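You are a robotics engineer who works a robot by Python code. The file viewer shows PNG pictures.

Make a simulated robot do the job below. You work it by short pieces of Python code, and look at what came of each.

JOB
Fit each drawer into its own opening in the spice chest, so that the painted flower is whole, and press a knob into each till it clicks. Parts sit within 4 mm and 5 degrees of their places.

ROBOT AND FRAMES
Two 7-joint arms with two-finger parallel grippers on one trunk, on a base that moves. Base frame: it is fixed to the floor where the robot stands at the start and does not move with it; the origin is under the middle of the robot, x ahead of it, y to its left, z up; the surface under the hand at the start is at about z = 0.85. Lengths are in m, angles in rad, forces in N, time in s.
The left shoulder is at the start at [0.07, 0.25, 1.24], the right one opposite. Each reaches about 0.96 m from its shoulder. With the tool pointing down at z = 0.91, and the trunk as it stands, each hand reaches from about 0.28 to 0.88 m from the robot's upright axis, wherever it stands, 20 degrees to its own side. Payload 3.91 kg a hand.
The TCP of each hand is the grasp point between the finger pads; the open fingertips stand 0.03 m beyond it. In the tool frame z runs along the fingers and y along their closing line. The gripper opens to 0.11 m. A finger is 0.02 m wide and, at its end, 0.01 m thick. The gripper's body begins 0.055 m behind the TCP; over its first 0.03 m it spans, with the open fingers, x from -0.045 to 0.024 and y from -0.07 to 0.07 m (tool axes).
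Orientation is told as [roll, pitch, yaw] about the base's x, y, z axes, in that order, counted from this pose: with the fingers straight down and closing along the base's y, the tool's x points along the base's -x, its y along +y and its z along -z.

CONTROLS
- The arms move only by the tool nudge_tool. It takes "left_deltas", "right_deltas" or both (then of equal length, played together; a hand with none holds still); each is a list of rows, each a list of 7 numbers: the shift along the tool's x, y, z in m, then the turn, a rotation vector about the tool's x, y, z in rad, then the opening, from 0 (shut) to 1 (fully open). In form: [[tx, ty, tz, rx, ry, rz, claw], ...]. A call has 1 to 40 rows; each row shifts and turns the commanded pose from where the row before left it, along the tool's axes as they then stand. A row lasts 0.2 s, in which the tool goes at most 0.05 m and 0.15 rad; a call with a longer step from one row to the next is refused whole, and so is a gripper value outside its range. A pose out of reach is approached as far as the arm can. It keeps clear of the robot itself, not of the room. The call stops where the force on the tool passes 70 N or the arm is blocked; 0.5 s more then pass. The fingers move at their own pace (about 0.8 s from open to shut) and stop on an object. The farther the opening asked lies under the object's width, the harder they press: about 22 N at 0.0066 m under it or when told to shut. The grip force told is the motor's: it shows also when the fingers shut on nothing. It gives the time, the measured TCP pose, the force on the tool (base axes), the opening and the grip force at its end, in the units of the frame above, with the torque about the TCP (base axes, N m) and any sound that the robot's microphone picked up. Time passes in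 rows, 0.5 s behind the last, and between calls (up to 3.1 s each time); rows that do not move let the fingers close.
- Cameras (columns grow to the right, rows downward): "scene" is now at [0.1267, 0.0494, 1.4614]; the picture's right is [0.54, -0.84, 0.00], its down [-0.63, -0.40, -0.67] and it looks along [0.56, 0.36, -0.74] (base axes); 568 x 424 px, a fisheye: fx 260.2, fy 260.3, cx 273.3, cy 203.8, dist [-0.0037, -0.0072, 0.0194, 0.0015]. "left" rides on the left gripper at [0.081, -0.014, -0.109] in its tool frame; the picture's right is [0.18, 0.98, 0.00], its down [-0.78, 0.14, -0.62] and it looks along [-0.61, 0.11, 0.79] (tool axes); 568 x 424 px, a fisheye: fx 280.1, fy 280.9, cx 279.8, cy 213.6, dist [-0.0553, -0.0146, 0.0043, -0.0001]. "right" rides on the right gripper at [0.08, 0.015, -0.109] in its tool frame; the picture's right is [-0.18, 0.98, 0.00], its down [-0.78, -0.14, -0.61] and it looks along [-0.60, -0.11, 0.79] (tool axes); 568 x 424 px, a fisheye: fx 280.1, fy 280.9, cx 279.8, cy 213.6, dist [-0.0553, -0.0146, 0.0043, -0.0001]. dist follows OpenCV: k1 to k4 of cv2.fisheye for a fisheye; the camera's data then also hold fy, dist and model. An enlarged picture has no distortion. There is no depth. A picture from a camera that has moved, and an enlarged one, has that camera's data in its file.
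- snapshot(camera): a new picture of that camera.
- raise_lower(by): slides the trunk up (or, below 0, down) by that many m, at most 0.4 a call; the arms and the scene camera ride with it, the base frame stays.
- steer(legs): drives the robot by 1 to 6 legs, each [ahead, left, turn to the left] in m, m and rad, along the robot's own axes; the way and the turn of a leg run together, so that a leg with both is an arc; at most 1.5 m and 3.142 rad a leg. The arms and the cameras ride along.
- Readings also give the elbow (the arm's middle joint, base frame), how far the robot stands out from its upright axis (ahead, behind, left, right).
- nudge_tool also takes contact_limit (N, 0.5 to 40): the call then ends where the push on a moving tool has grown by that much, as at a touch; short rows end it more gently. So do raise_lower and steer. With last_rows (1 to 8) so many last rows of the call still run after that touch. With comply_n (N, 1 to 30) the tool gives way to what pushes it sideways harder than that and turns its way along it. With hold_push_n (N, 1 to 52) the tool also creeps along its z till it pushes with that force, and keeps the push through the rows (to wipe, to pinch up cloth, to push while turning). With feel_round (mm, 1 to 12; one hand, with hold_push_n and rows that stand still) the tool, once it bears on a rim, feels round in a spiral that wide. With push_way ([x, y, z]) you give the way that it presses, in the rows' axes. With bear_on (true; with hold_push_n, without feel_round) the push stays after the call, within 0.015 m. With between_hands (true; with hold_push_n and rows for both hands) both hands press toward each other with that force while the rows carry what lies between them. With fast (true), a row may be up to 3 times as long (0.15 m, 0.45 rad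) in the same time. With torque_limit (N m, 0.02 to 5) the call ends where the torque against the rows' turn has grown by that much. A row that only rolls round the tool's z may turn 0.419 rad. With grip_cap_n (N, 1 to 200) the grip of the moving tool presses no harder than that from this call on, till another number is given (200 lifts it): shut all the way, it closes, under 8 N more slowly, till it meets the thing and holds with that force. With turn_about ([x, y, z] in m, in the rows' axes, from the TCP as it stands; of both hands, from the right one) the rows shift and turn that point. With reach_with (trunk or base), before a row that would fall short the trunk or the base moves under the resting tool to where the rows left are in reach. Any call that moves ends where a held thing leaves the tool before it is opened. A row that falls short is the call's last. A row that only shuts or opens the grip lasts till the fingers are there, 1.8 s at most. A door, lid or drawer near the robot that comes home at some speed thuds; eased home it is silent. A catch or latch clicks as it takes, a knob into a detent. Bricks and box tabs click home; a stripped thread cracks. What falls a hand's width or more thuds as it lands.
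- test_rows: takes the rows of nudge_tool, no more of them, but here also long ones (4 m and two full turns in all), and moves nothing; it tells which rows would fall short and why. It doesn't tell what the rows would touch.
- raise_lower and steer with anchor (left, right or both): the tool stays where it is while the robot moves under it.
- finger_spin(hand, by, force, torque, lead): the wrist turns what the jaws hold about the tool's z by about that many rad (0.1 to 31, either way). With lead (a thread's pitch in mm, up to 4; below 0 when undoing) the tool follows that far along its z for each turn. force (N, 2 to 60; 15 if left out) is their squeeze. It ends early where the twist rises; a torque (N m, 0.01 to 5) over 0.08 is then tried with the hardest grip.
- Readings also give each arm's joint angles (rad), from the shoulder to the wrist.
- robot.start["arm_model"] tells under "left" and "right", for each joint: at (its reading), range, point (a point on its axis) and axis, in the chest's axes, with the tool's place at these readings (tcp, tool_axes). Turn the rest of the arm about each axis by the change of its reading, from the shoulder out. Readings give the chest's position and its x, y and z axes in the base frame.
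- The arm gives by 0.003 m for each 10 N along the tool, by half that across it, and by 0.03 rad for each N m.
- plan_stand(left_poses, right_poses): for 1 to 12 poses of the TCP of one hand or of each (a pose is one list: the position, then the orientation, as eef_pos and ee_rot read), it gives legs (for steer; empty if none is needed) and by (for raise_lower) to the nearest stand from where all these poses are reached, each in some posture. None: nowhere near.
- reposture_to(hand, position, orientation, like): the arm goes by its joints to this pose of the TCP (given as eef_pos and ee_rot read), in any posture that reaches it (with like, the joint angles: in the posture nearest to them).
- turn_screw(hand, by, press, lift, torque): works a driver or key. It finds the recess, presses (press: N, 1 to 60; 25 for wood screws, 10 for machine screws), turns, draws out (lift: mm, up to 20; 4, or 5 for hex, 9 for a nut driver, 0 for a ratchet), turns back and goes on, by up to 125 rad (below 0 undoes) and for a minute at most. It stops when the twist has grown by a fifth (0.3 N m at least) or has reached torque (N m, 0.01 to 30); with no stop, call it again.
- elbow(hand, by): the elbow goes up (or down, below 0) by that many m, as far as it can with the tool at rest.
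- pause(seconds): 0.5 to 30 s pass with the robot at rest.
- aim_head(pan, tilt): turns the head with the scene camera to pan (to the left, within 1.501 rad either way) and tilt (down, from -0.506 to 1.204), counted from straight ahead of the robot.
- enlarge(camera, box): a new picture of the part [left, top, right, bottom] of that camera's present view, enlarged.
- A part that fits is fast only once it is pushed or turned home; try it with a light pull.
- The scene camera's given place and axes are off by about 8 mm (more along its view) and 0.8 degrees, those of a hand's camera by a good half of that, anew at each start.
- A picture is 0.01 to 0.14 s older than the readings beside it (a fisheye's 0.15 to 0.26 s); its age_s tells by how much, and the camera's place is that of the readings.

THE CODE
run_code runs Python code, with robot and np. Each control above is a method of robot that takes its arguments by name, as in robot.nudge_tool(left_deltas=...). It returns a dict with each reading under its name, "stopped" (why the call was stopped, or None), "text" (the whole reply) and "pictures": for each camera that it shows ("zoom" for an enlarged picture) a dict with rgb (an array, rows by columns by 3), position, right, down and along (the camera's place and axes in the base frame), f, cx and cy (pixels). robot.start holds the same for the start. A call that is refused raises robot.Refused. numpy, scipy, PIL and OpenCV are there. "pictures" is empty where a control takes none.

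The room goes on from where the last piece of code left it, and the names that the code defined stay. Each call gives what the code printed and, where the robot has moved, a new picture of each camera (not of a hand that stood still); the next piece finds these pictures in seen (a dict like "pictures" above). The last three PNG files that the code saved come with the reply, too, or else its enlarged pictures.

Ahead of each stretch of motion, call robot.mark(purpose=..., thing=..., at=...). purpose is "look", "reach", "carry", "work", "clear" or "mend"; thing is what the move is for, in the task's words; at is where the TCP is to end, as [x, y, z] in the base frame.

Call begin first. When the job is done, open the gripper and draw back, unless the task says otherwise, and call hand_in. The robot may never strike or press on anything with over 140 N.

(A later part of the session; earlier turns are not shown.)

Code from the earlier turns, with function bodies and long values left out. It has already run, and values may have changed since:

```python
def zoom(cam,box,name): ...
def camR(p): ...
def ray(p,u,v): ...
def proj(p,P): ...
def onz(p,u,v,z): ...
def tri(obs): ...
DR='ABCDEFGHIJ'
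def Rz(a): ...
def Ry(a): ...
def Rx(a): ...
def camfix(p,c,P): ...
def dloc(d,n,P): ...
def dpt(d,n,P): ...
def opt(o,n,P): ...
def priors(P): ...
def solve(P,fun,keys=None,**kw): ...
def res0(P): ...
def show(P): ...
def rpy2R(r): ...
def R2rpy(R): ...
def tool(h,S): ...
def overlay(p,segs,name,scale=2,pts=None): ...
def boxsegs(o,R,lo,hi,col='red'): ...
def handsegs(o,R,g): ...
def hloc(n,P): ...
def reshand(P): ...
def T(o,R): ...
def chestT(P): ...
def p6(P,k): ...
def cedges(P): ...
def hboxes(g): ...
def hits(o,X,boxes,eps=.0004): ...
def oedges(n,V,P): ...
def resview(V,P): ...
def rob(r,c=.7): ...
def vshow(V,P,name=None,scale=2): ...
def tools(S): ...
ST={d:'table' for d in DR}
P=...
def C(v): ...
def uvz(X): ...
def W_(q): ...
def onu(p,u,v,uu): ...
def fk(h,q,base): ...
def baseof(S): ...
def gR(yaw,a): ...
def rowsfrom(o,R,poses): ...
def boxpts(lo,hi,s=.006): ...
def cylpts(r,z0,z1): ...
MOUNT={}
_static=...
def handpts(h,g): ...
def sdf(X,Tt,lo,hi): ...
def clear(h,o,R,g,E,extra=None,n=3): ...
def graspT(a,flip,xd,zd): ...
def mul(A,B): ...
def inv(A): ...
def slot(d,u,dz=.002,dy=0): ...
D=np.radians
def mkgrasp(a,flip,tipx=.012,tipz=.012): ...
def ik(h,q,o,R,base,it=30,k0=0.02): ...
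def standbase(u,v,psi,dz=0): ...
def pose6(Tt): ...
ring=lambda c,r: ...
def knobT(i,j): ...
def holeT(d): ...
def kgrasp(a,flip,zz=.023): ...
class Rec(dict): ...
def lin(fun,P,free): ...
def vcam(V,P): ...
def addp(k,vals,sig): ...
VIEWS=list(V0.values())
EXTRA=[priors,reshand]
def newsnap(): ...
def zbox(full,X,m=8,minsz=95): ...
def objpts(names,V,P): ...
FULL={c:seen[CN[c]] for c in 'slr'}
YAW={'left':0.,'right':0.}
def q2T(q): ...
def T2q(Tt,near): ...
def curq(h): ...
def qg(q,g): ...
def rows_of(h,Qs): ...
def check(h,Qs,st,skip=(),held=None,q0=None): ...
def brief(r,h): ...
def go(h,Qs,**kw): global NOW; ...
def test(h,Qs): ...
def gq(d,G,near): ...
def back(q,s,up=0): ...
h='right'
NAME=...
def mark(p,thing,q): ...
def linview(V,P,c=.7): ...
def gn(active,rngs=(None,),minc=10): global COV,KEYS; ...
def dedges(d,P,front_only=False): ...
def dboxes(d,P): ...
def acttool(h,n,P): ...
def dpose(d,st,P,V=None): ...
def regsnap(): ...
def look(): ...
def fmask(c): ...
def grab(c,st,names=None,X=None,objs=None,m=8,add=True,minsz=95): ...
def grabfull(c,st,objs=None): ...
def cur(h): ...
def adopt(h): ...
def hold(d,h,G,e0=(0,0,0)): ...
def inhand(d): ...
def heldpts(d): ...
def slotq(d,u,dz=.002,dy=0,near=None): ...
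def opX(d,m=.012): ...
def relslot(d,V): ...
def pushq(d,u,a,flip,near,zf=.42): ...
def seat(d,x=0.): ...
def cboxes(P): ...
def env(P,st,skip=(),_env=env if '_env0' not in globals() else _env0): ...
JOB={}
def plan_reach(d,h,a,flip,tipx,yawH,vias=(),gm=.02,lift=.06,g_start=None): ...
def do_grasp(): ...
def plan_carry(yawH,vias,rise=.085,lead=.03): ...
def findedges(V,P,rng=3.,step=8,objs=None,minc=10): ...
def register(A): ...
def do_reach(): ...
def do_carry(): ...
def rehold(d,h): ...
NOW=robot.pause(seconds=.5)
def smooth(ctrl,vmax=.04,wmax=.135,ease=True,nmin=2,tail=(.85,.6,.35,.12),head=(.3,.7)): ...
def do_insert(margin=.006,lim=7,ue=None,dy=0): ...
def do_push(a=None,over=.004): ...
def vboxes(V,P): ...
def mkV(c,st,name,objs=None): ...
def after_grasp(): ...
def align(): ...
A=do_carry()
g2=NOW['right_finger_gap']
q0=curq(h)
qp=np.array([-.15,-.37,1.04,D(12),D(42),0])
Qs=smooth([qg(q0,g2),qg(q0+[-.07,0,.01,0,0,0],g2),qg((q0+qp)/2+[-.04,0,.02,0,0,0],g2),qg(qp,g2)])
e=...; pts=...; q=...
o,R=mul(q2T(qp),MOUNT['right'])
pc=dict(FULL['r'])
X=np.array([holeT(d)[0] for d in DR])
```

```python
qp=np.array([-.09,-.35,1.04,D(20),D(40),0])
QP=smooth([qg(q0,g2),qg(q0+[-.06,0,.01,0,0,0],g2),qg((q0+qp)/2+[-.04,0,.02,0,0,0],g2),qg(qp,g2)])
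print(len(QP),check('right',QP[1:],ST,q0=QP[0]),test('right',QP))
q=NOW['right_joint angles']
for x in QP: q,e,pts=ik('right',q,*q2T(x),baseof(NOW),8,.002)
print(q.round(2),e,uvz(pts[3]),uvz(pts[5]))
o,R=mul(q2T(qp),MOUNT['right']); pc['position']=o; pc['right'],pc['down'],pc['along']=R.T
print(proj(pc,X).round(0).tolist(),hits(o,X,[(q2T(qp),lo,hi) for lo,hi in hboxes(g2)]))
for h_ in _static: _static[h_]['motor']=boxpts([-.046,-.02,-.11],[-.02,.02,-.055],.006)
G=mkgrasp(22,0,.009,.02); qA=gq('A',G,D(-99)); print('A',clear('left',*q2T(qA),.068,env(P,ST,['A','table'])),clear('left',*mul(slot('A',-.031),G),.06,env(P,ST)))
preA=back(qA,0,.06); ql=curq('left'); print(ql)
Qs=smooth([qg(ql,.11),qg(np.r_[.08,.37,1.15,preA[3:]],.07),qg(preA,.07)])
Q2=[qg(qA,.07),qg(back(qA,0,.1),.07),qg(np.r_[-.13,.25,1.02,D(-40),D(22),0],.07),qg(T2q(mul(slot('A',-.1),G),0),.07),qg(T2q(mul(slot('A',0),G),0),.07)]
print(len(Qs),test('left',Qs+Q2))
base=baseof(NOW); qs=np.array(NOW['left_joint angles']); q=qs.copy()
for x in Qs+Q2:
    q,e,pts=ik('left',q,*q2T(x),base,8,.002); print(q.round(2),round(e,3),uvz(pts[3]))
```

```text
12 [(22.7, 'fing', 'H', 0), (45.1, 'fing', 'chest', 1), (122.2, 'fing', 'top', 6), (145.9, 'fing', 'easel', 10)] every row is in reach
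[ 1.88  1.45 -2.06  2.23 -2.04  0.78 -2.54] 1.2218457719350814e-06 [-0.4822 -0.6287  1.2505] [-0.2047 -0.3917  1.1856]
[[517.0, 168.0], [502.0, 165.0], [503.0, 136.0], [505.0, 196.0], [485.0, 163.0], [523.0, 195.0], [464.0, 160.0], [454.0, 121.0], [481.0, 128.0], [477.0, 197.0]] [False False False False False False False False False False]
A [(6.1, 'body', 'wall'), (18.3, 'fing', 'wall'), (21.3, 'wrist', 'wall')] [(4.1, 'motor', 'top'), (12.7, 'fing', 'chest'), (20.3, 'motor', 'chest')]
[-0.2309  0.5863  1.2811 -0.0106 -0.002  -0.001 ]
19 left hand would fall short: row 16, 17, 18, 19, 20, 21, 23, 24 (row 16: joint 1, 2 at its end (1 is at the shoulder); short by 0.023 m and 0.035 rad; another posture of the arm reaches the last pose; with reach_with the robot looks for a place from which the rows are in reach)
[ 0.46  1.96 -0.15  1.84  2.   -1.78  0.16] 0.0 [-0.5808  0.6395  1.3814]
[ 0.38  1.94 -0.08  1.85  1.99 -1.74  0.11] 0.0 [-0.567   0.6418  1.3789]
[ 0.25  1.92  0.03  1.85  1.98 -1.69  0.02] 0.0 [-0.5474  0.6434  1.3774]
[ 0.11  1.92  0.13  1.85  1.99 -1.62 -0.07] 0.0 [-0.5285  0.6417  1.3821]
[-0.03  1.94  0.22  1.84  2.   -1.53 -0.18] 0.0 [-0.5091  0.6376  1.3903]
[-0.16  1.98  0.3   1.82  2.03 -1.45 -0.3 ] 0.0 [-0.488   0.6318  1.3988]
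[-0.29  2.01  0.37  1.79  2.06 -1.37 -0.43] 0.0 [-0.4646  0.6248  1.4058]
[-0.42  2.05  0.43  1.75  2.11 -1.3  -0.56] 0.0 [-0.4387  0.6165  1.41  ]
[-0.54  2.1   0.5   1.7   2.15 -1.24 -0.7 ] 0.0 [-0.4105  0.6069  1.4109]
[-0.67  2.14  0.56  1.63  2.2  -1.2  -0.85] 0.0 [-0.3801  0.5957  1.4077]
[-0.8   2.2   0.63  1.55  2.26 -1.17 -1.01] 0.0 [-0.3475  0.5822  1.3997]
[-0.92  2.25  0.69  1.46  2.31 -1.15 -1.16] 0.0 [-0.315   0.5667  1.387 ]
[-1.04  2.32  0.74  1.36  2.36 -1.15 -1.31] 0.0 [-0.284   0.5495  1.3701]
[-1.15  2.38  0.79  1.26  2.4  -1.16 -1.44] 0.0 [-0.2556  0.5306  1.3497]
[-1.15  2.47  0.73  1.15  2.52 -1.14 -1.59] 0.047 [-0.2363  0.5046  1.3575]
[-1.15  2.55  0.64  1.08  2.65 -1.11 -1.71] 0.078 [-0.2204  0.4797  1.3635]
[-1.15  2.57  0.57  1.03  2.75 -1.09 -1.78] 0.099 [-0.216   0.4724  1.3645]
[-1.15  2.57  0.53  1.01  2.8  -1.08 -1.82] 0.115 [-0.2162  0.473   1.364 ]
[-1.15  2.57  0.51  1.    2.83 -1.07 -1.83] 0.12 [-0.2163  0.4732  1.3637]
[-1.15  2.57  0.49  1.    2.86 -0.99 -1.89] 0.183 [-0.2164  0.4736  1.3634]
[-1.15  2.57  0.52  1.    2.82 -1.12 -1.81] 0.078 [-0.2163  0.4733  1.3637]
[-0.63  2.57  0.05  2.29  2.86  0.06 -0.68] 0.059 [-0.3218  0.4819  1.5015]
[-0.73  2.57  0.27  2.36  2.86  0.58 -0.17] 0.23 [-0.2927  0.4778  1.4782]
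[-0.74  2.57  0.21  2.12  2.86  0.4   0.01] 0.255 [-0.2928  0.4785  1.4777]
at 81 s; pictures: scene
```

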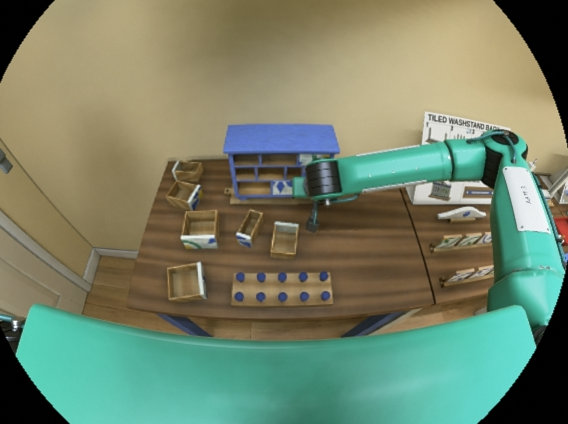

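```python
for tq in [np.array([.02,.42,1.10,D(-70),D(15),0]),np.array([-.06,.46,1.13,D(-55),D(12),0])]:
    qt,e,pts=ik('left',[1.4,.9,-1.5,1.3,1.7,-1.3,-1.2],*q2T(tq),base,80,.002); print(qt.round(2),e,uvz(pts[3]))
    a0=cur('left')[0]; a1=q2T(tq)[0]
    for f in np.linspace(0,1,11):
        t,Rt,pts,ax=fk('left',qs+(qt-qs)*f,base); dd=t-a0; u_=(a1-a0)/np.linalg.norm(a1-a0)
        print('  ',uvz(t).round(3),round(np.linalg.norm(dd-u_*(dd@u_)),3),np.degrees(T2q((t,Rt),0)[3:]).round(0),uvz(pts[3]).round(2))
    q=qt.copy()
    for x in smooth([tq,preA])+Q2:
        q,e,pts=ik('left',q,*q2T(x),base,30,.002)
        if x is Q2[0] or x is Q2[-1]: print(q.round(2),round(e,3),uvz(pts[3]))
```

```text
[ 1.58  1.1  -1.47  1.56  1.75 -1.49 -0.76] 4.935539219888173e-07 [-0.3348  0.6129  1.2442]
   [-0.235  0.584  1.284] 0.004 [-1.  0.  0.] [-0.59  0.64  1.38]
   [-0.222  0.596  1.252] 0.027 [-4.  2. -5.] [-0.58  0.65  1.35]
   [-0.204  0.6    1.22 ] 0.052 [-9.  5. -9.] [-0.57  0.66  1.31]
   [-0.182  0.595  1.189] 0.07 [-14.   7. -12.] [-0.55  0.66  1.28]
   [-0.155  0.583  1.161] 0.079 [-20.  10. -13.] [-0.53  0.67  1.26]
   [-0.126  0.564  1.138] 0.081 [-27.  13. -14.] [-0.5   0.67  1.24]
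   [-0.095  0.539  1.12 ] 0.076 [-34.  15. -13.] [-0.47  0.66  1.23]
   [-0.064  0.511  1.107] 0.063 [-43.  17. -11.] [-0.43  0.65  1.22]
   [-0.034  0.48   1.099] 0.046 [-51.  18.  -8.] [-0.4   0.64  1.22]
   [-0.006  0.449  1.097] 0.024 [-61.  17.  -4.] [-0.37  0.63  1.23]
   [0.02 0.42 1.1 ] 0.0 [-70.  15.   0.] [-0.33  0.61  1.24]
[ 1.29  0.65 -1.48  0.88  1.84 -1.35 -1.57] 0.0 [-0.2158  0.4891  1.1509]
[ 1.43  0.53 -1.56  1.84  1.06 -1.46  1.35] 0.0 [-0.1829  0.4476  1.1903]
[ 1.64  1.31 -1.45  1.79  1.72 -1.56 -0.46] 6.778966211362223e-07 [-0.4128  0.6478  1.2512]
   [-0.235  0.584  1.284] 0.004 [-1.  0.  0.] [-0.59  0.64  1.38]
   [-0.229  0.593  1.257] 0.022 [-3.  2. -3.] [-0.59  0.65  1.35]
   [-0.219  0.596  1.231] 0.042 [-7.  3. -6.] [-0.58  0.66  1.32]
   [-0.205  0.592  1.205] 0.055 [-11.   5.  -8.] [-0.57  0.66  1.3 ]
   [-0.188  0.583  1.183] 0.063 [-16.   7.  -9.] [-0.56  0.67  1.28]
   [-0.167  0.568  1.164] 0.064 [-21.   9. -10.] [-0.54  0.67  1.26]
   [-0.145  0.55   1.149] 0.06 [-27.  11. -10.] [-0.52  0.67  1.25]
   [-0.123  0.529  1.138] 0.05 [-34.  12.  -8.] [-0.49  0.66  1.24]
   [-0.101  0.506  1.131] 0.036 [-40.  13.  -6.] [-0.46  0.66  1.24]
   [-0.08   0.482  1.129] 0.019 [-48.  13.  -3.] [-0.44  0.66  1.24]
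   [-0.06  0.46  1.13] 0.0 [-55.  12.   0.] [-0.41  0.65  1.25]
[ 1.29  0.65 -1.49  0.88  1.85 -1.35 -1.57] 0.0 [-0.2156  0.4892  1.1518]
[ 1.43  0.53 -1.57  1.84  1.06 -1.45  1.35] 0.0 [-0.1826  0.4476  1.1922]
at 81 s; pictures: none, as the robot has not moved
```

```python
mark('clear',NAME['H'],qp); go('right',QP)
h='left'; mark('reach',NAME['A'],qA)
Tt=q2T(tq); NOW=robot.reposture_to(hand='left',position=list(map(float,Tt[0])),orientation=list(map(float,R2rpy(Tt[1]))),like=list(map(float,qt))); YAW['left']=tq[3]; brief(NOW,'left')
def plan_reach(d,h,a,flip,tipx,yawH,vias=(),gm=.02,lift=.06,tipz=.012):
    G=mkgrasp(a,flip,tipx,tipz); g0=min(.11,P[d+'W']+gm); qG=gq(d,G,D(yawH)); pre=back(qG,0,lift); q0=curq(h); gs=NOW[h+'_finger_gap']
    ctrl=[qg(q0,gs)]
    for v in vias:
        f=v[3]; ctrl.append(np.r_[v[:3],q0[3:]+(pre[3:]-q0[3:])*f,gs+(g0-gs)*min(1,2*f)])
    ctrl.append(qg(pre,g0)); Qs=smooth(ctrl)
    JOB.update(d=d,h=h,a=a,flip=flip,G=G,g0=g0,qG=qG,Qs=Qs,gc=P[d+'W']-.007)
    print(len(Qs),'rows',check(h,Qs[1:],ST,q0=Qs[0])); print(' grasp',clear(h,*q2T(qG),g0,env(P,ST,[d,'table'])))
    print(test(h,Qs+[qg(qG,g0)]))
plan_reach('A','left',22,0,.009,-99,[(.085,.38,1.06,.9)],gm=.018,tipz=.02)
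```

```text
t 83.5 stop None uvz [-0.0899 -0.3515  1.0383] ypr [19.91 40.45  0.06] gap 0.0367 grip 0.1 F [-0.6  0.4 -0.4] M [0. 0. 0.] q [1.876, 1.464, -2.079, 2.231, -2.053, 0.763, -2.541] trunk 1.2422 ["right joints allow a turn about the tool's z of: [5.585, -0.524]"]
   err mm [ 0.1 -1.5 -1.7] deg [-0.09  0.45  0.06]
t 87.2 stop None uvz [-0.0599  0.4614  1.1307] ypr [-55.15  12.38  -0.11] gap 0.11 grip 0.0 F [ 0.3 -0.1 -0.3] M [0.03 0.01 0.  ] q [1.555, 1.321, -1.358, 1.805, 1.709, -1.569, -0.456] trunk 1.2438 []
11 rows [(6.1, 'body', 'wall', 9), (110.4, 'fing', 'wall', 3)]
 grasp [(6.1, 'body', 'wall'), (18.1, 'fing', 'wall'), (21.3, 'wrist', 'wall')]
every row is in reach
at 87 s; pictures: scene, right, left
```

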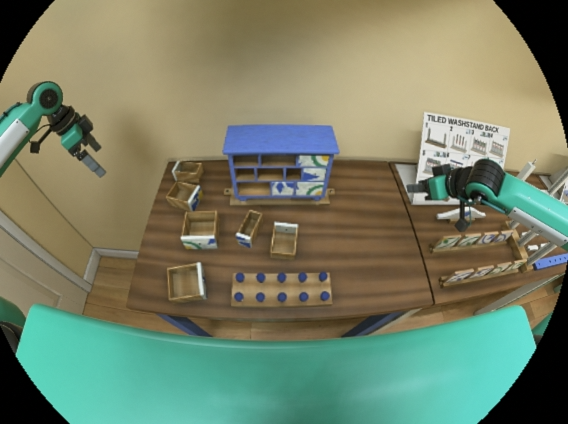

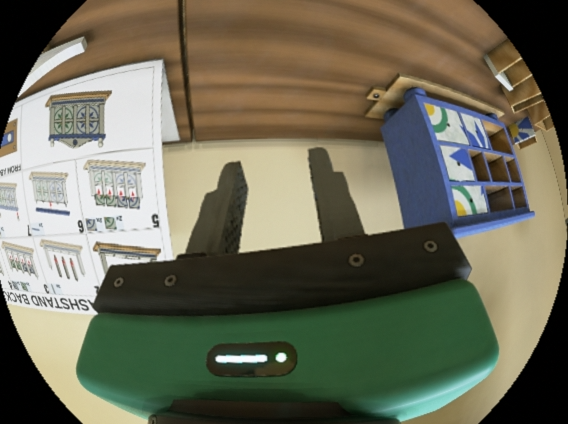

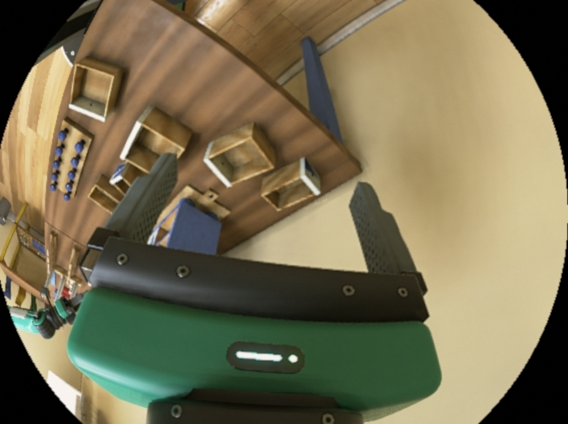

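```python
NOW=robot.pause(seconds=.5); look()
A=[grab('l',ST,['A']),grab('l',ST,['B']),grab('l',ST,['C','D']),grabfull('l',ST),grab('s',ST,['chest']),grab('s',ST,['A','B']),grab('r',ST,['chest'])]
print(register(A)); adopt('left'); print(p6(P,'l')*1e3,p6(P,'r')*1e3,P['zt'])
Xw=W_([[.2,.41,.85],[.2,.33,.85],[.2,.44,.87]])
Vw=grab('l',ST,X=Xw,add=False); Vs=grab('s',ST,X=Xw,add=False)
def wl(u0,z): return (W_([u0,.41,z])+Rz(.385)@[0,.03,0],W_([u0,.41,z])+Rz(.385)@[0,-.15,0])
overlay(vcam(Vw,P),[],'a.png'); overlay(vcam(Vs,P),[],'b.png'); vshow(A[6],P,'c.png')
```

```text
[('l:A', 246, 0.32), ('l:B', 208, 0.31), ('l:CD', 271, 0.18), ('l:full', 297, 0.54), ('s:chest', 625, 0.15), ('s:AB', 360, 0.14), ('r:chest', 521, 0.34)]
actual-reading [ 0.7 -0.6 -1.2  1.2 -1.9 -0.7]  actual-cam [ 1.1 -0.6  0.   0.2  2.  -1.1]
[ 7.1116 -4.0302 -6.0289 -7.0782  3.0523  1.051 ] [ 1.648   3.0416  3.1086 -1.3059 -2.3815  2.9151] 0.8494573499520675
at 88 s; pictures: scene, a.png, b.png, c.png
```

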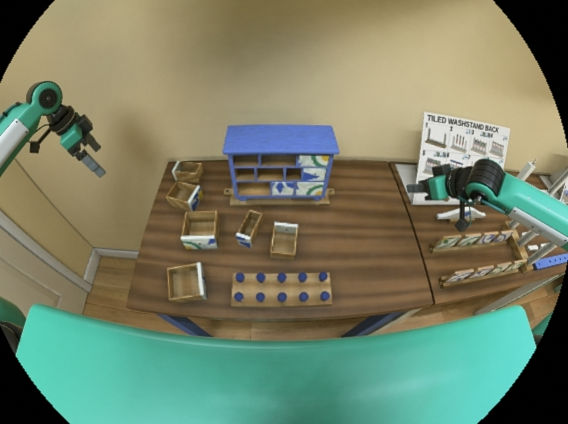

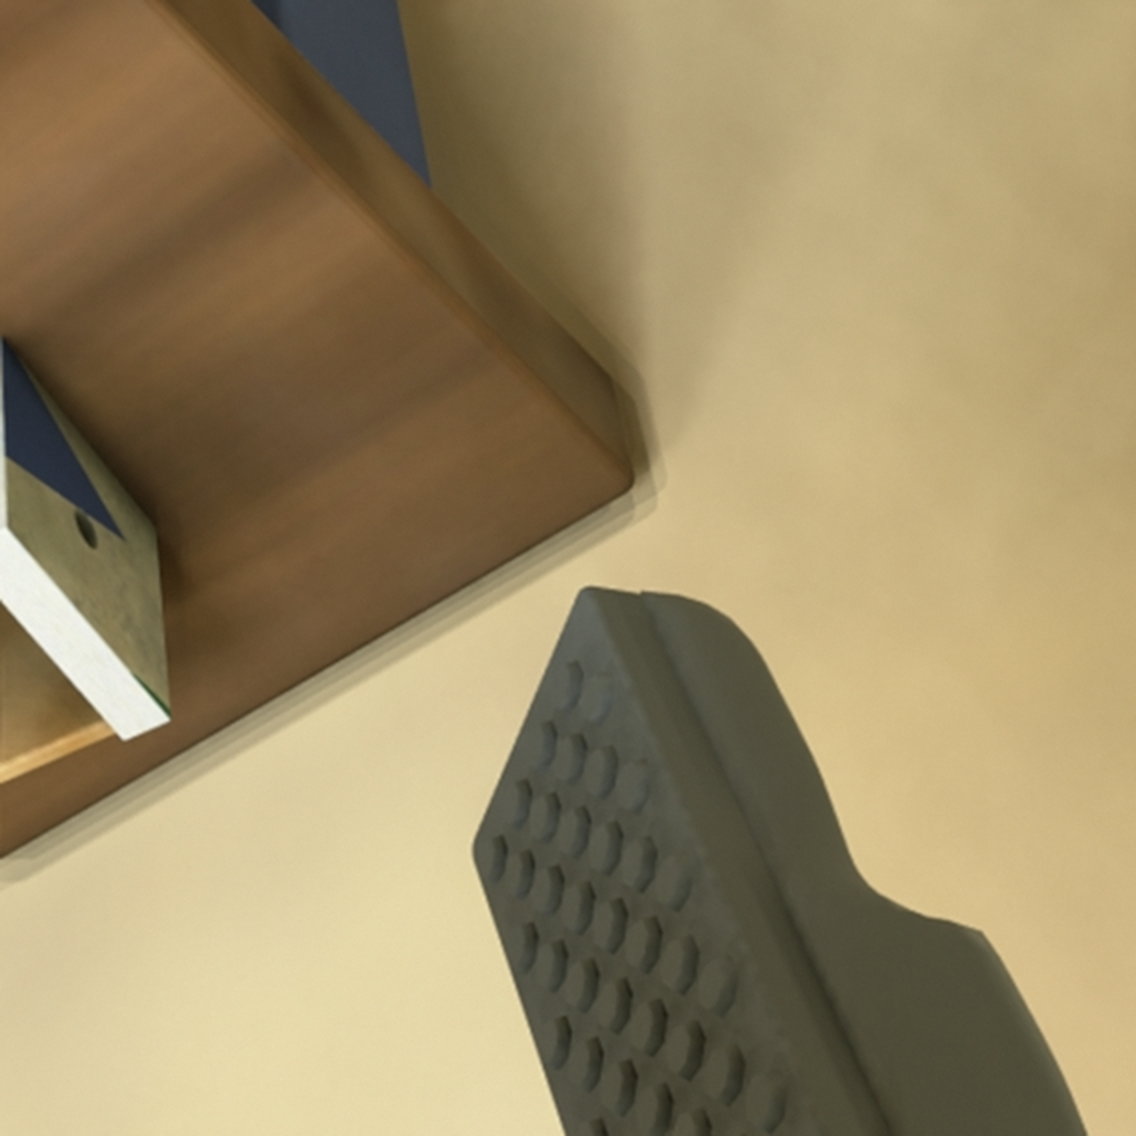

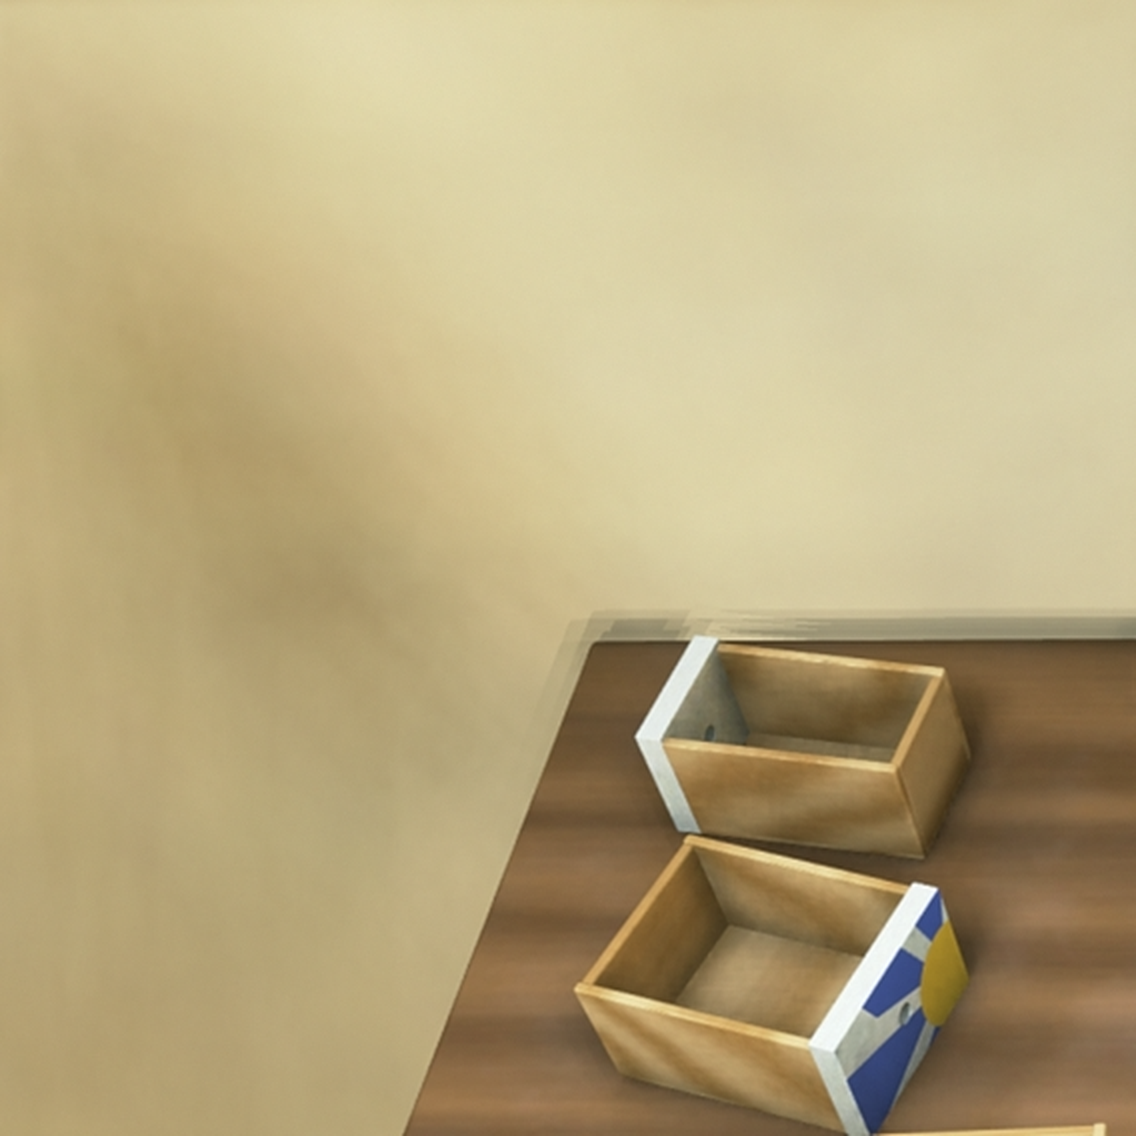

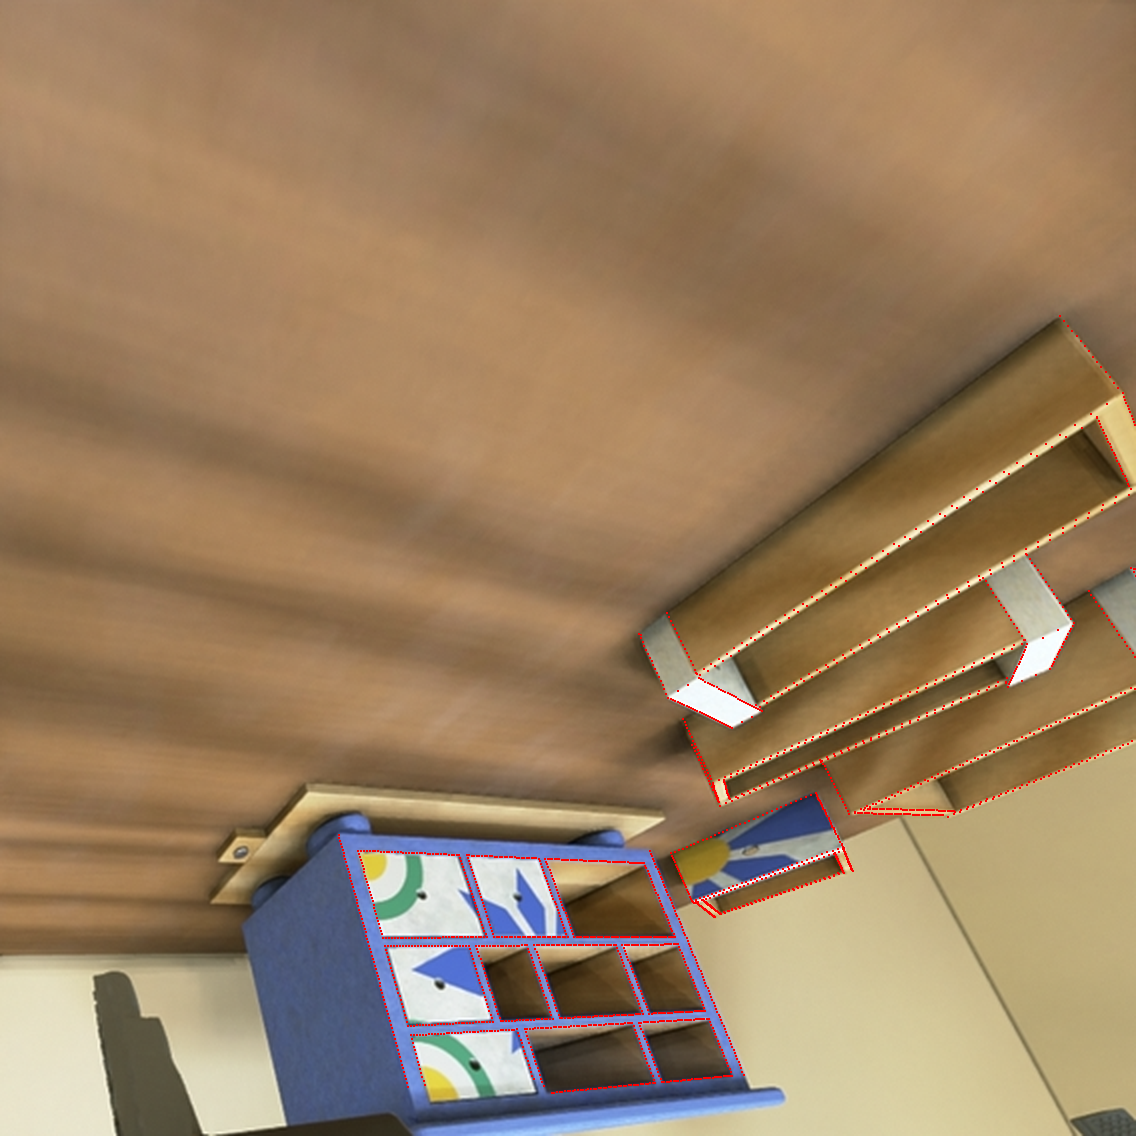

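```python
d='A'; h='left'
G0=mkgrasp(22,0,.009,.02); off=(np.array([0,-.005,0]),Rz(D(3))); Goff=mul(off,G0); g0=P['AW']+.026
qG=gq(d,Goff,D(-96)); print(qG,clear(h,*q2T(qG),g0,env(P,ST,['table']),n=5))
pre=back(qG,0,.055); pre[0]-=.005; q0=curq(h)
Qs=smooth([qg(q0,.11),qg(np.r_[.07,.385,1.06,q0[3:]+(pre[3:]-q0[3:])*.9],g0),qg(pre,g0)]); print(len(Qs),check(h,Qs,ST),test(h,Qs+[qg(qG,g0)]))
JOB.update(d=d,h=h,a=22,flip=0,G=Goff,g0=g0,qG=qG,Qs=Qs,gc=P['AW']-.007)
A=do_reach(); vshow(A[1],P,'a.png')
Vs=grab('s',ST,X=cur(h)[0]+np.array([[0,0,.2],[0,0,-.05]]),add=False); overlay(vcam(Vs,P),[],'b.png')
```

```text
[ 0.1238  0.3524  0.8973 -1.6795  0.384   0.    ] [(8.0, 'fing', 'A'), (13.9, 'body', 'wall'), (16.2, 'fing', 'B'), (20.8, 'fing', 'wall'), (30.1, 'wrist', 'wall')]
11 [(18.9, 'body', 'wall', 10), (90.9, 'fing', 'wall', 5)] every row is in reach
t 90.4 stop None uvz [0.117  0.352  0.9526] ypr [-95.98  21.66  -0.06] gap 0.077 grip 0.1 F [ 0.   0.9 -0.3] M [ 0.02  0.01 -0.03] q [1.339, 0.744, -1.431, 1.061, 1.806, -1.398, -1.405] trunk 1.2397 ["left joints allow a turn about the tool's z of: [1.571, -4.538]"]
   err mm [-1.9 -0.4  0.3] deg [ 0.25 -0.34 -0.06]
[('l:A', 190, 0.47), ('l:full', 314, 0.31)]
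actual-reading [ 1.9  0.2 -0.4  0.7  1.2 -0.1]  actual-cam [ 0.2 -1.7 -0.4  0.8  1.6 -0.5]
at 90 s; pictures: scene, left, a.png, b.png
```

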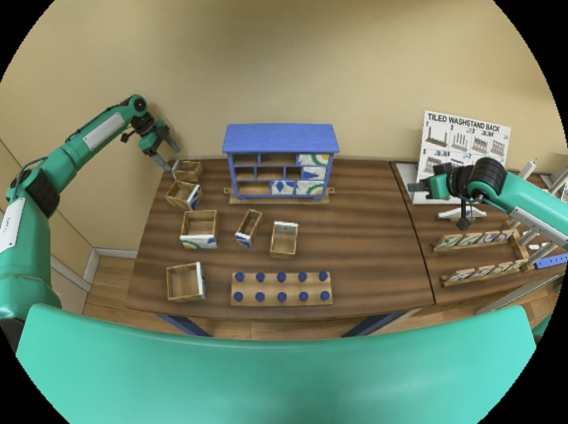

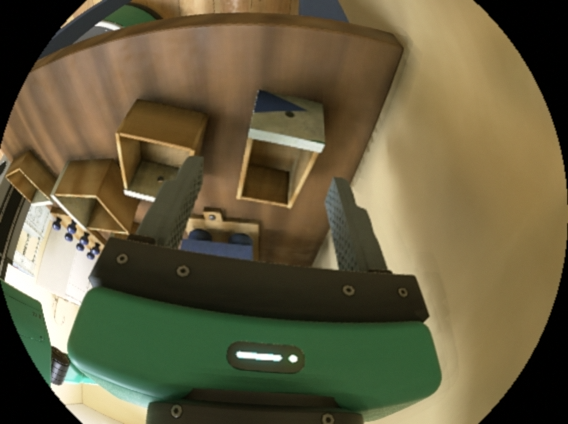

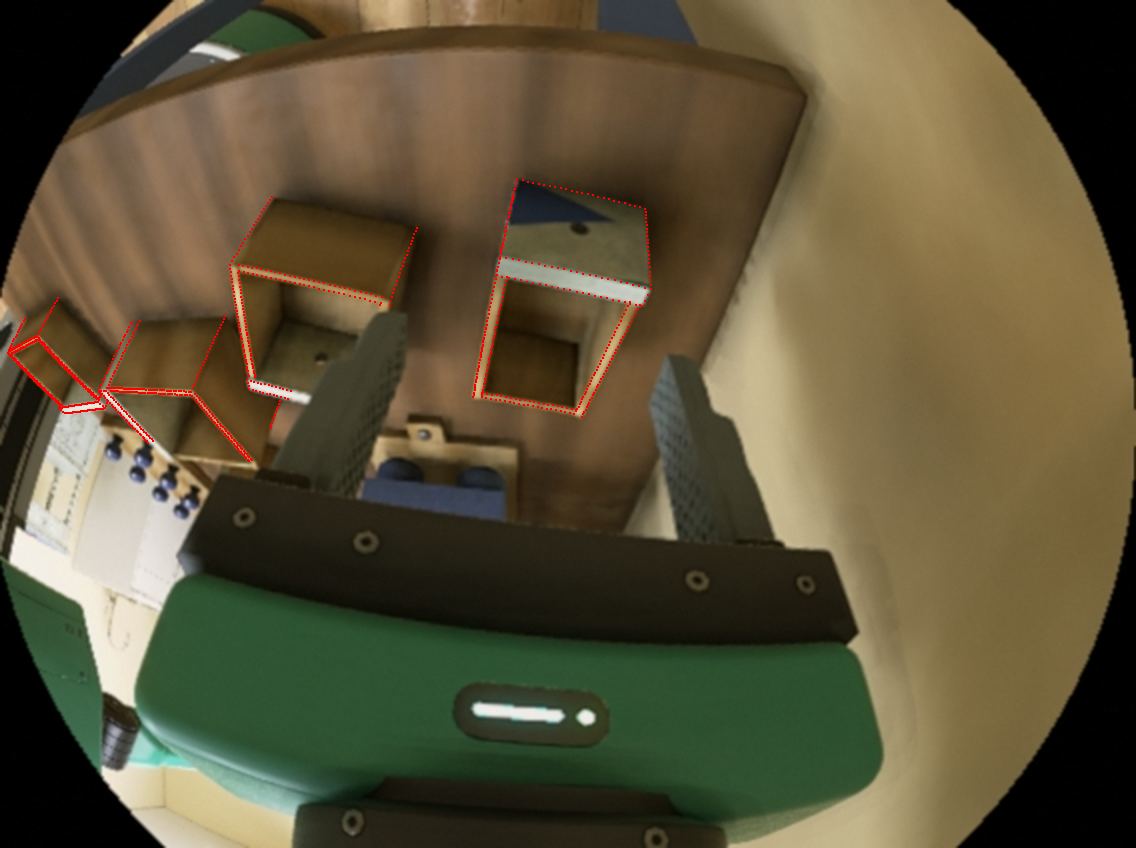

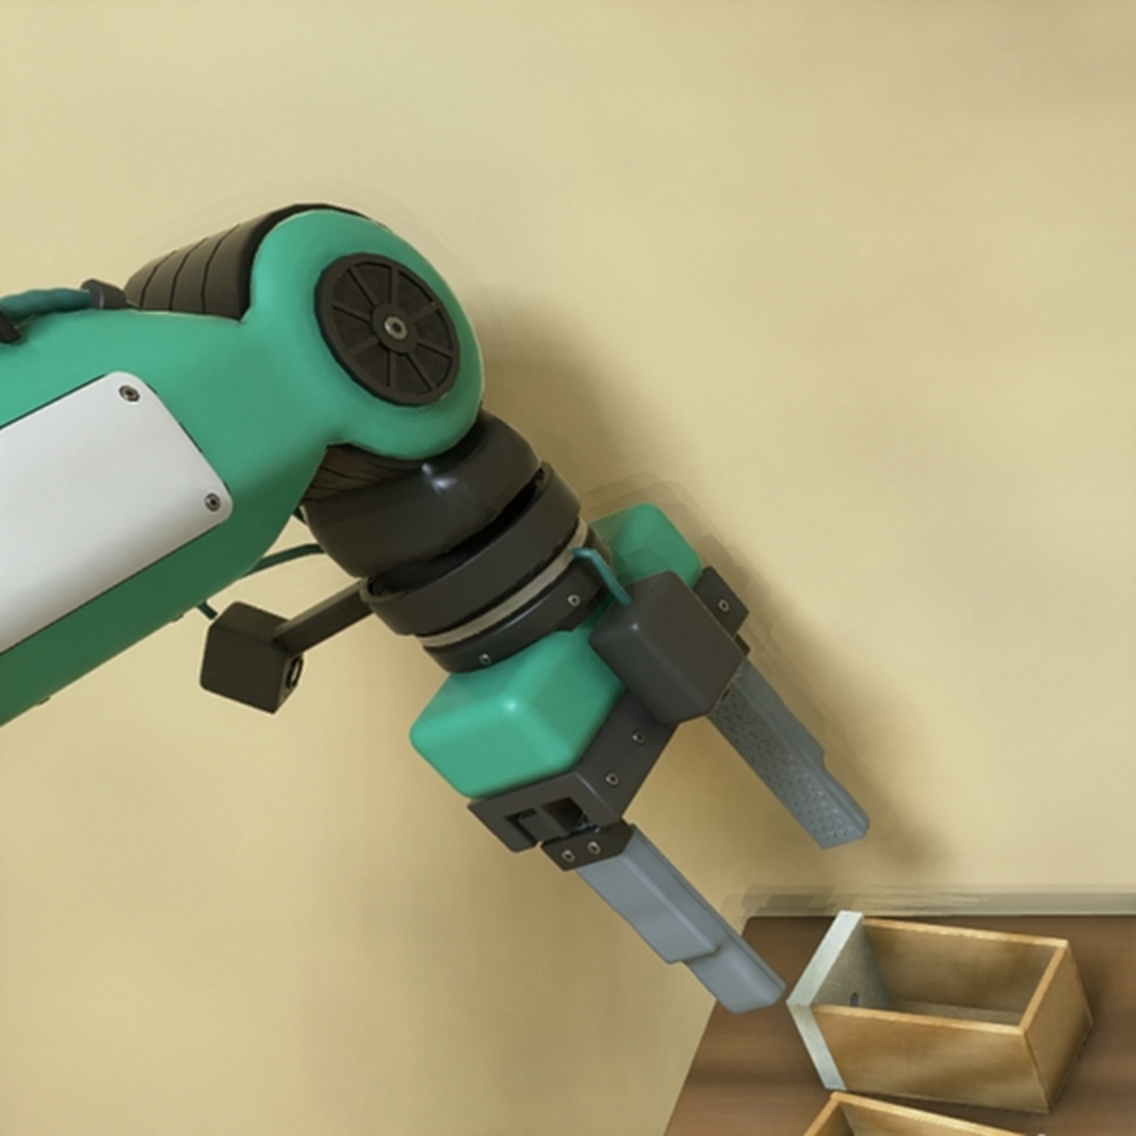

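```python
gc=JOB['gc']; qG=gq(d,Goff,YAW[h]); Qs=smooth([qg(curq(h),g0),qg(back(qG,0,.03),g0),qg(qG,g0)],.005,ease=False); print(check(h,Qs,ST,['table']))
r=go(h,Qs+[qg(qG,gc),qg(qG,gc)],contact_limit=10)
JOB['G']=G0
if not r['stopped']:
    A=after_grasp(); vshow(A[0],P,'a.png',1); vshow(A[2],P,'b.png',1)
    plan_carry(0,[(-.12,.31,1.02,.55)],rise=.09); print(np.array(JOB['Qs'])[:,:4])
```

```text
[(7.1, 'fing', 'A', 5), (17.2, 'body', 'wall', 1)]
t 94.3 stop None uvz [0.1229 0.3523 0.8973] ypr [-96.28  22.23  -0.34] gap 0.0501 grip 21.9 F [-0.6  1.   0.2] M [-0.05  0.02  0.01] q [1.258, 0.689, -1.415, 0.955, 1.792, -1.349, -1.489] trunk 1.2397 ["left joints allow a turn about the tool's z of: [1.396, -4.538]"]
   err mm [-0.9 -0.  -0. ] deg [-0.04  0.23 -0.34]
[('l:A', 92, 0.55), ('l:full', 191, 0.32), ('s:A', 207, 0.64), ('s:full', 247, 0.41)]
actual-reading [ 0.9  1.  -1.6  0.7 -0.4 -1.2]  actual-cam [ 0.4 -0.4  0.7  2.8  3.2 -2.2]
in hand [ 0.5 -0.3  1.5  5.7  5.   4.6]
17 rows [(10.0, 'held', 'chest', 16), (13.3, 'body', 'wall', 0), (19.9, 'held', 'B', 2), (61.2, 'held', 'C', 7)]
every row is in reach
[[ 0.1234  0.3532  0.9077 -1.6777]
 [ 0.1169  0.352   0.9347 -1.6533]
 [ 0.0942  0.348   0.9668 -1.5674]
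 [ 0.0609  0.3421  0.9875 -1.4413]
 [ 0.0253  0.3358  0.9987 -1.3067]
 [-0.01    0.3292  1.0045 -1.1721]
 [-0.0421  0.3196  1.0086 -1.0376]
 [-0.0698  0.3056  1.0116 -0.903 ]
 [-0.0926  0.2869  1.0134 -0.7684]
 [-0.11    0.2631  1.0138 -0.6338]
 [-0.1215  0.2337  1.0128 -0.4992]
 [-0.1265  0.1979  1.0101 -0.3646]
 [-0.1273  0.1595  1.0067 -0.23  ]
 [-0.1245  0.1268  1.0038 -0.1157]
 [-0.1174  0.1043  1.0018 -0.0368]
 [-0.1073  0.0951  1.001  -0.0049]
 [-0.1026  0.0944  1.0009 -0.0023]]
at 94 s; pictures: scene, left, a.png, b.png
```

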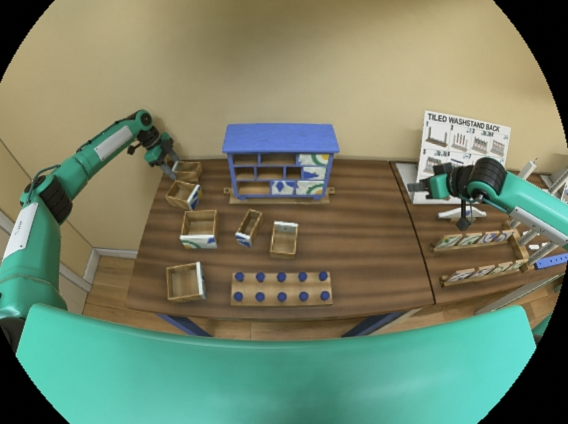

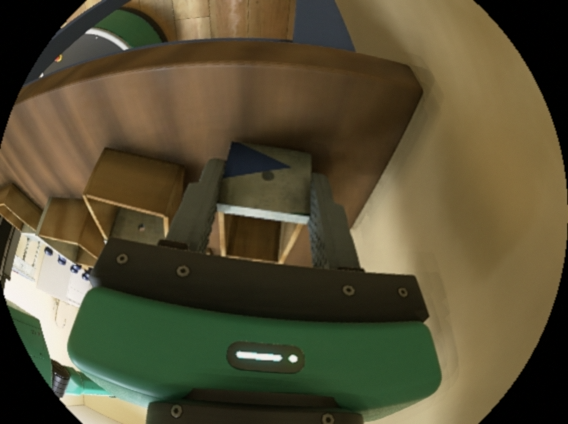

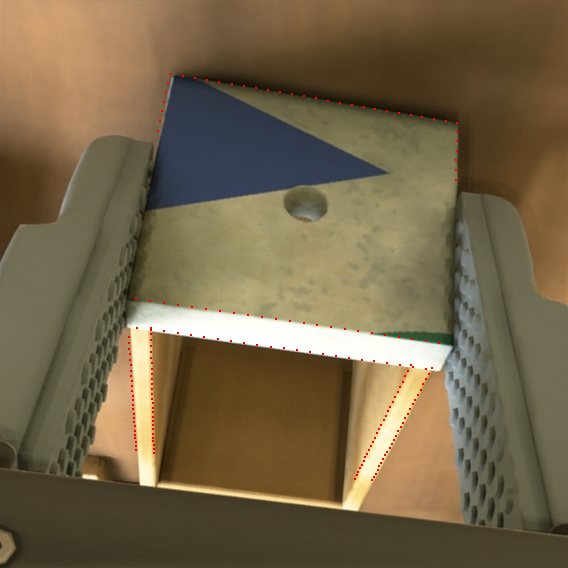

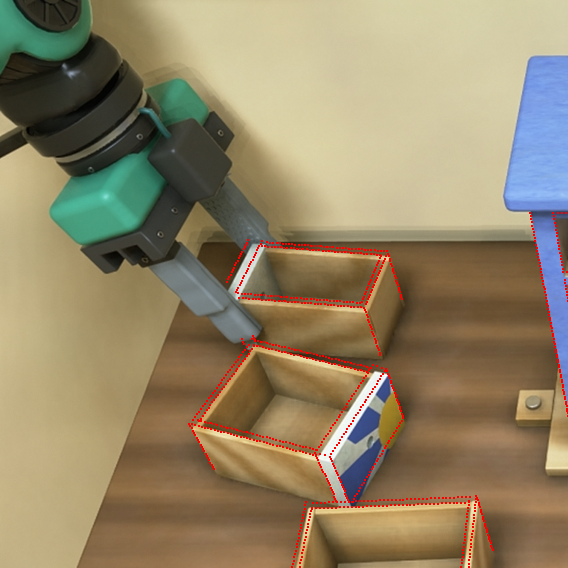

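```python
def drop(Vs): VIEWS[:]=[V for V in VIEWS if not any(V is x for x in Vs)]
drop([V for V in VIEWS if V.get('name')=='s:full'])
def register(A):
    for V in A: V.pop('lin',None)
    gn([],[None]); full=[V for V in A if V['pic'].get('model')=='fisheye' or V['name']=='s:chest']
    gn(full,[8,6,4]); return gn(A,[8,5,3,2.5,2.5])
A[3]=grab('s',ST,['chest'],objs=['chest']); print(register(A)); adopt(h); print('in hand',(p6(P,ST['A'][2])*1e3).round(1)); vshow(A[2],P,'b.png',1)
def after_grasp():
    d,h,G=[JOB[k] for k in ('d','h','G')]
    k=hold(d,h,G); look(); A=[grab(h[0],ST,[d],m=14),grabfull(h[0],ST),grab('s',ST,[d],m=14),grab('s',ST,['chest'],objs=['chest'])]; st=ST[d]; V=A[0]
    def flat(Q,d=d,st=st,V=V):
        o,R=dpose(d,st,Q,V); return [(o[2]-Q['zt'])/.0003,R[2,0]/.003,R[2,1]/.005]
    EXTRA.append(flat); print(register(A)); adopt(h); print('in hand',(p6(P,k)*1e3).round(1)); return A
def align():
    d,h=JOB['d'],JOB['h']; look(); c=h[0]
    A=[grab(c,ST,[d],m=12),grab(c,ST,X=opX(d,.03)),grabfull(c,ST),grab('s',ST,X=opX(d,.03)),grab('s',ST,['chest'],objs=['chest'])]
    print(register(A)); adopt(h); print('in hand',(p6(P,ST[d][2])*1e3).round(1)); relslot(d,A[0]); return A
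plan_carry(0,[(-.125,.30,1.02,.55)],rise=.10)
A=do_carry(); vshow(A[3],P,'a.png')
```

```text
[('l:A', 94, 0.63), ('l:full', 191, 0.34), ('s:A', 306, 0.16), ('s:chest', 413, 0.16)]
actual-reading [ 1.3  1.  -1.3 -0.6 -0.4 -0.5]  actual-cam [ 0.8 -0.4  1.   1.5  3.2 -1.6]
in hand [ 0.8 -0.2  1.3  6.3  6.   4.7]
18 rows [(10.0, 'held', 'chest', 17), (12.7, 'body', 'wall', 0), (23.1, 'held', 'B', 2), (63.0, 'held', 'C', 7)]
every row is in reach
t 99.2 stop None uvz [-0.1061  0.0913  0.9991] ypr [-0.16 22.63 -0.4 ] gap 0.0501 grip 22.0 F [-0.6  0.1 -0.6] M [-0.01  0.05 -0.01] q [1.314, 0.572, -1.491, 2.161, 0.958, -1.632, 1.553] trunk 1.2403 ["left joints allow a turn about the tool's z of: [5.061, -1.745]"]
   err mm [-3.2 -3.  -2. ] deg [-0.03  0.29 -0.01]
[('l:A', 114, 0.37), ('l:X', 74, 0.39), ('l:full', 689, 0.23), ('s:X', 195, 0.27), ('s:chest', 272, 0.22)]
actual-reading [-0.  -0.5 -0.4  0.1  0.1  2. ]  actual-cam [-0.   0.2  2.5 -0.9  0.7  0.5]
in hand [ 0.7 -0.2  1.3  5.9  6.9  5.6]
front [-102.7   -3.4   -0.2] back [-13.1  -3.3   0.2] rpy [ 0.07 -0.24  0.06]
at 99 s; pictures: scene, left, b.png, a.png
```

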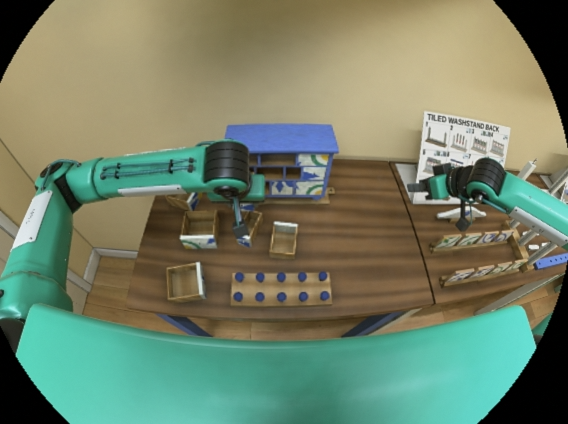

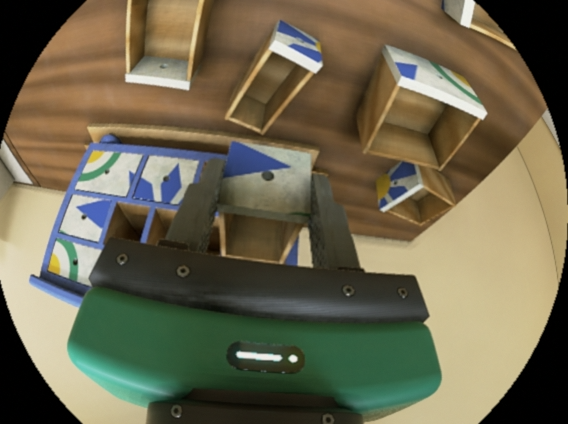

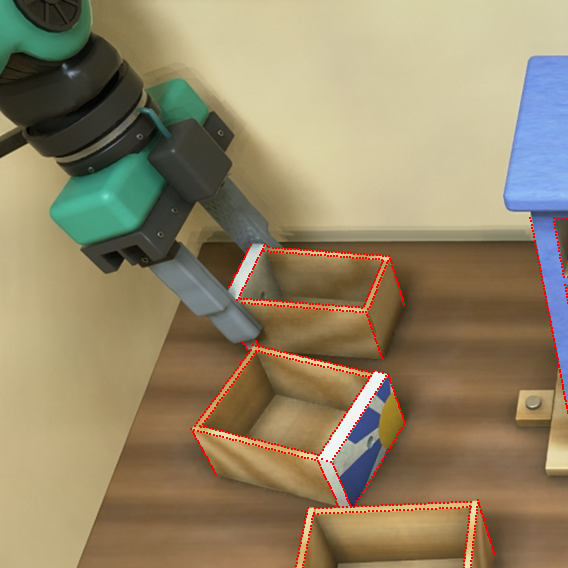

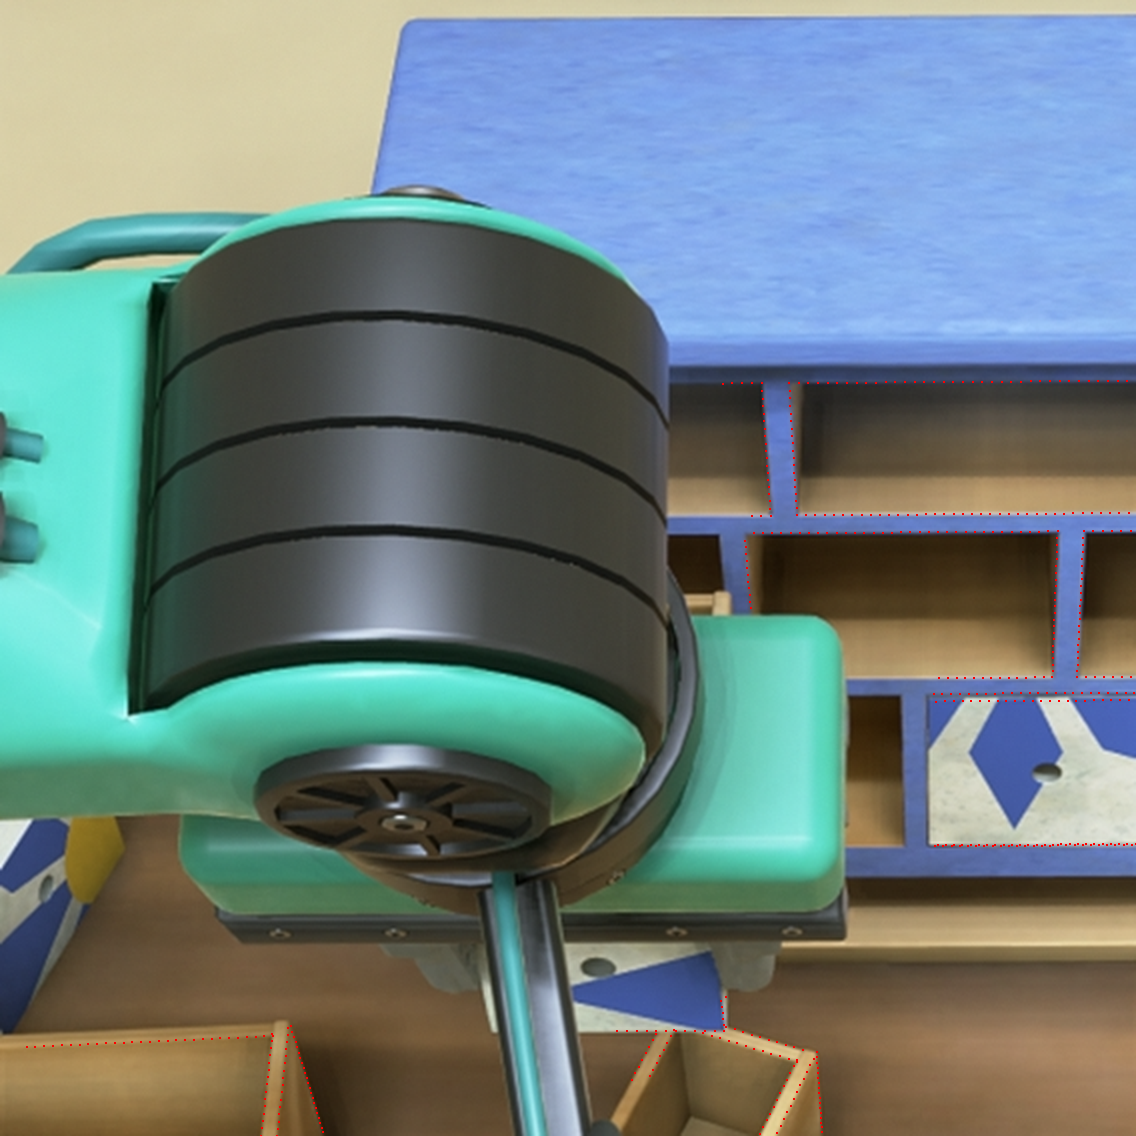

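```python
def do_near(x=.003):
    d,h,gc,near=[JOB[k] for k in ('d','h','gc','near')]; q0=curq(h); qa=slotq(d,-P['L']-x,.0024,near=near)
    Qs=[]
    for f,g in ((.3,.6),(.7,1),(1,1),(1,1),(1,1)):
        q=q0+(qa-q0)*g; q[0]=q0[0]+(qa[0]-q0[0])*f; Qs.append(qg(q,gc))
    go(h,Qs); return align()
A=do_near()
d='A'; V=A[3]; p=vcam(V,P); o,R=dpose(d,ST[d],P,V); overlay(p,[(a,b) for a,b in oedges(d,V,P)],'a.png')
Vr=grab('r',ST,[d],add=False); vshow(Vr,P,'b.png')
```

```text
t 100.2 stop None uvz [-0.0944  0.095   1.0026] ypr [-0.1  22.86 -0.52] gap 0.0501 grip 22.0 F [ 0.2 -0.4 -0.6] M [0.02 0.03 0.01] q [1.321, 0.581, -1.48, 2.136, 0.969, -1.62, 1.522] trunk 1.2403 ["left joints allow a turn about the tool's z of: [4.887, -1.745]"]
   err mm [1.4 0.7 1.3] deg [ 0.08  0.47 -0.15]
[('l:A', 126, 0.57), ('l:X', 101, 0.45), ('l:full', 710, 0.22), ('s:X', 225, 0.29), ('s:chest', 279, 0.22)]
actual-reading [-0.4  0.4 -0.5 -0.9 -3.1  3.6]  actual-cam [-0.2  0.1  1.1  0.4  0.6 -0.4]
in hand [ 0.6 -0.2  1.3  6.4  7.5  5.7]
front [-91.4   1.1   3.2] back [-1.8  1.2  3.6] rpy [ 0.08 -0.26  0.05]
at 100 s; pictures: scene, left, a.png, b.png
```

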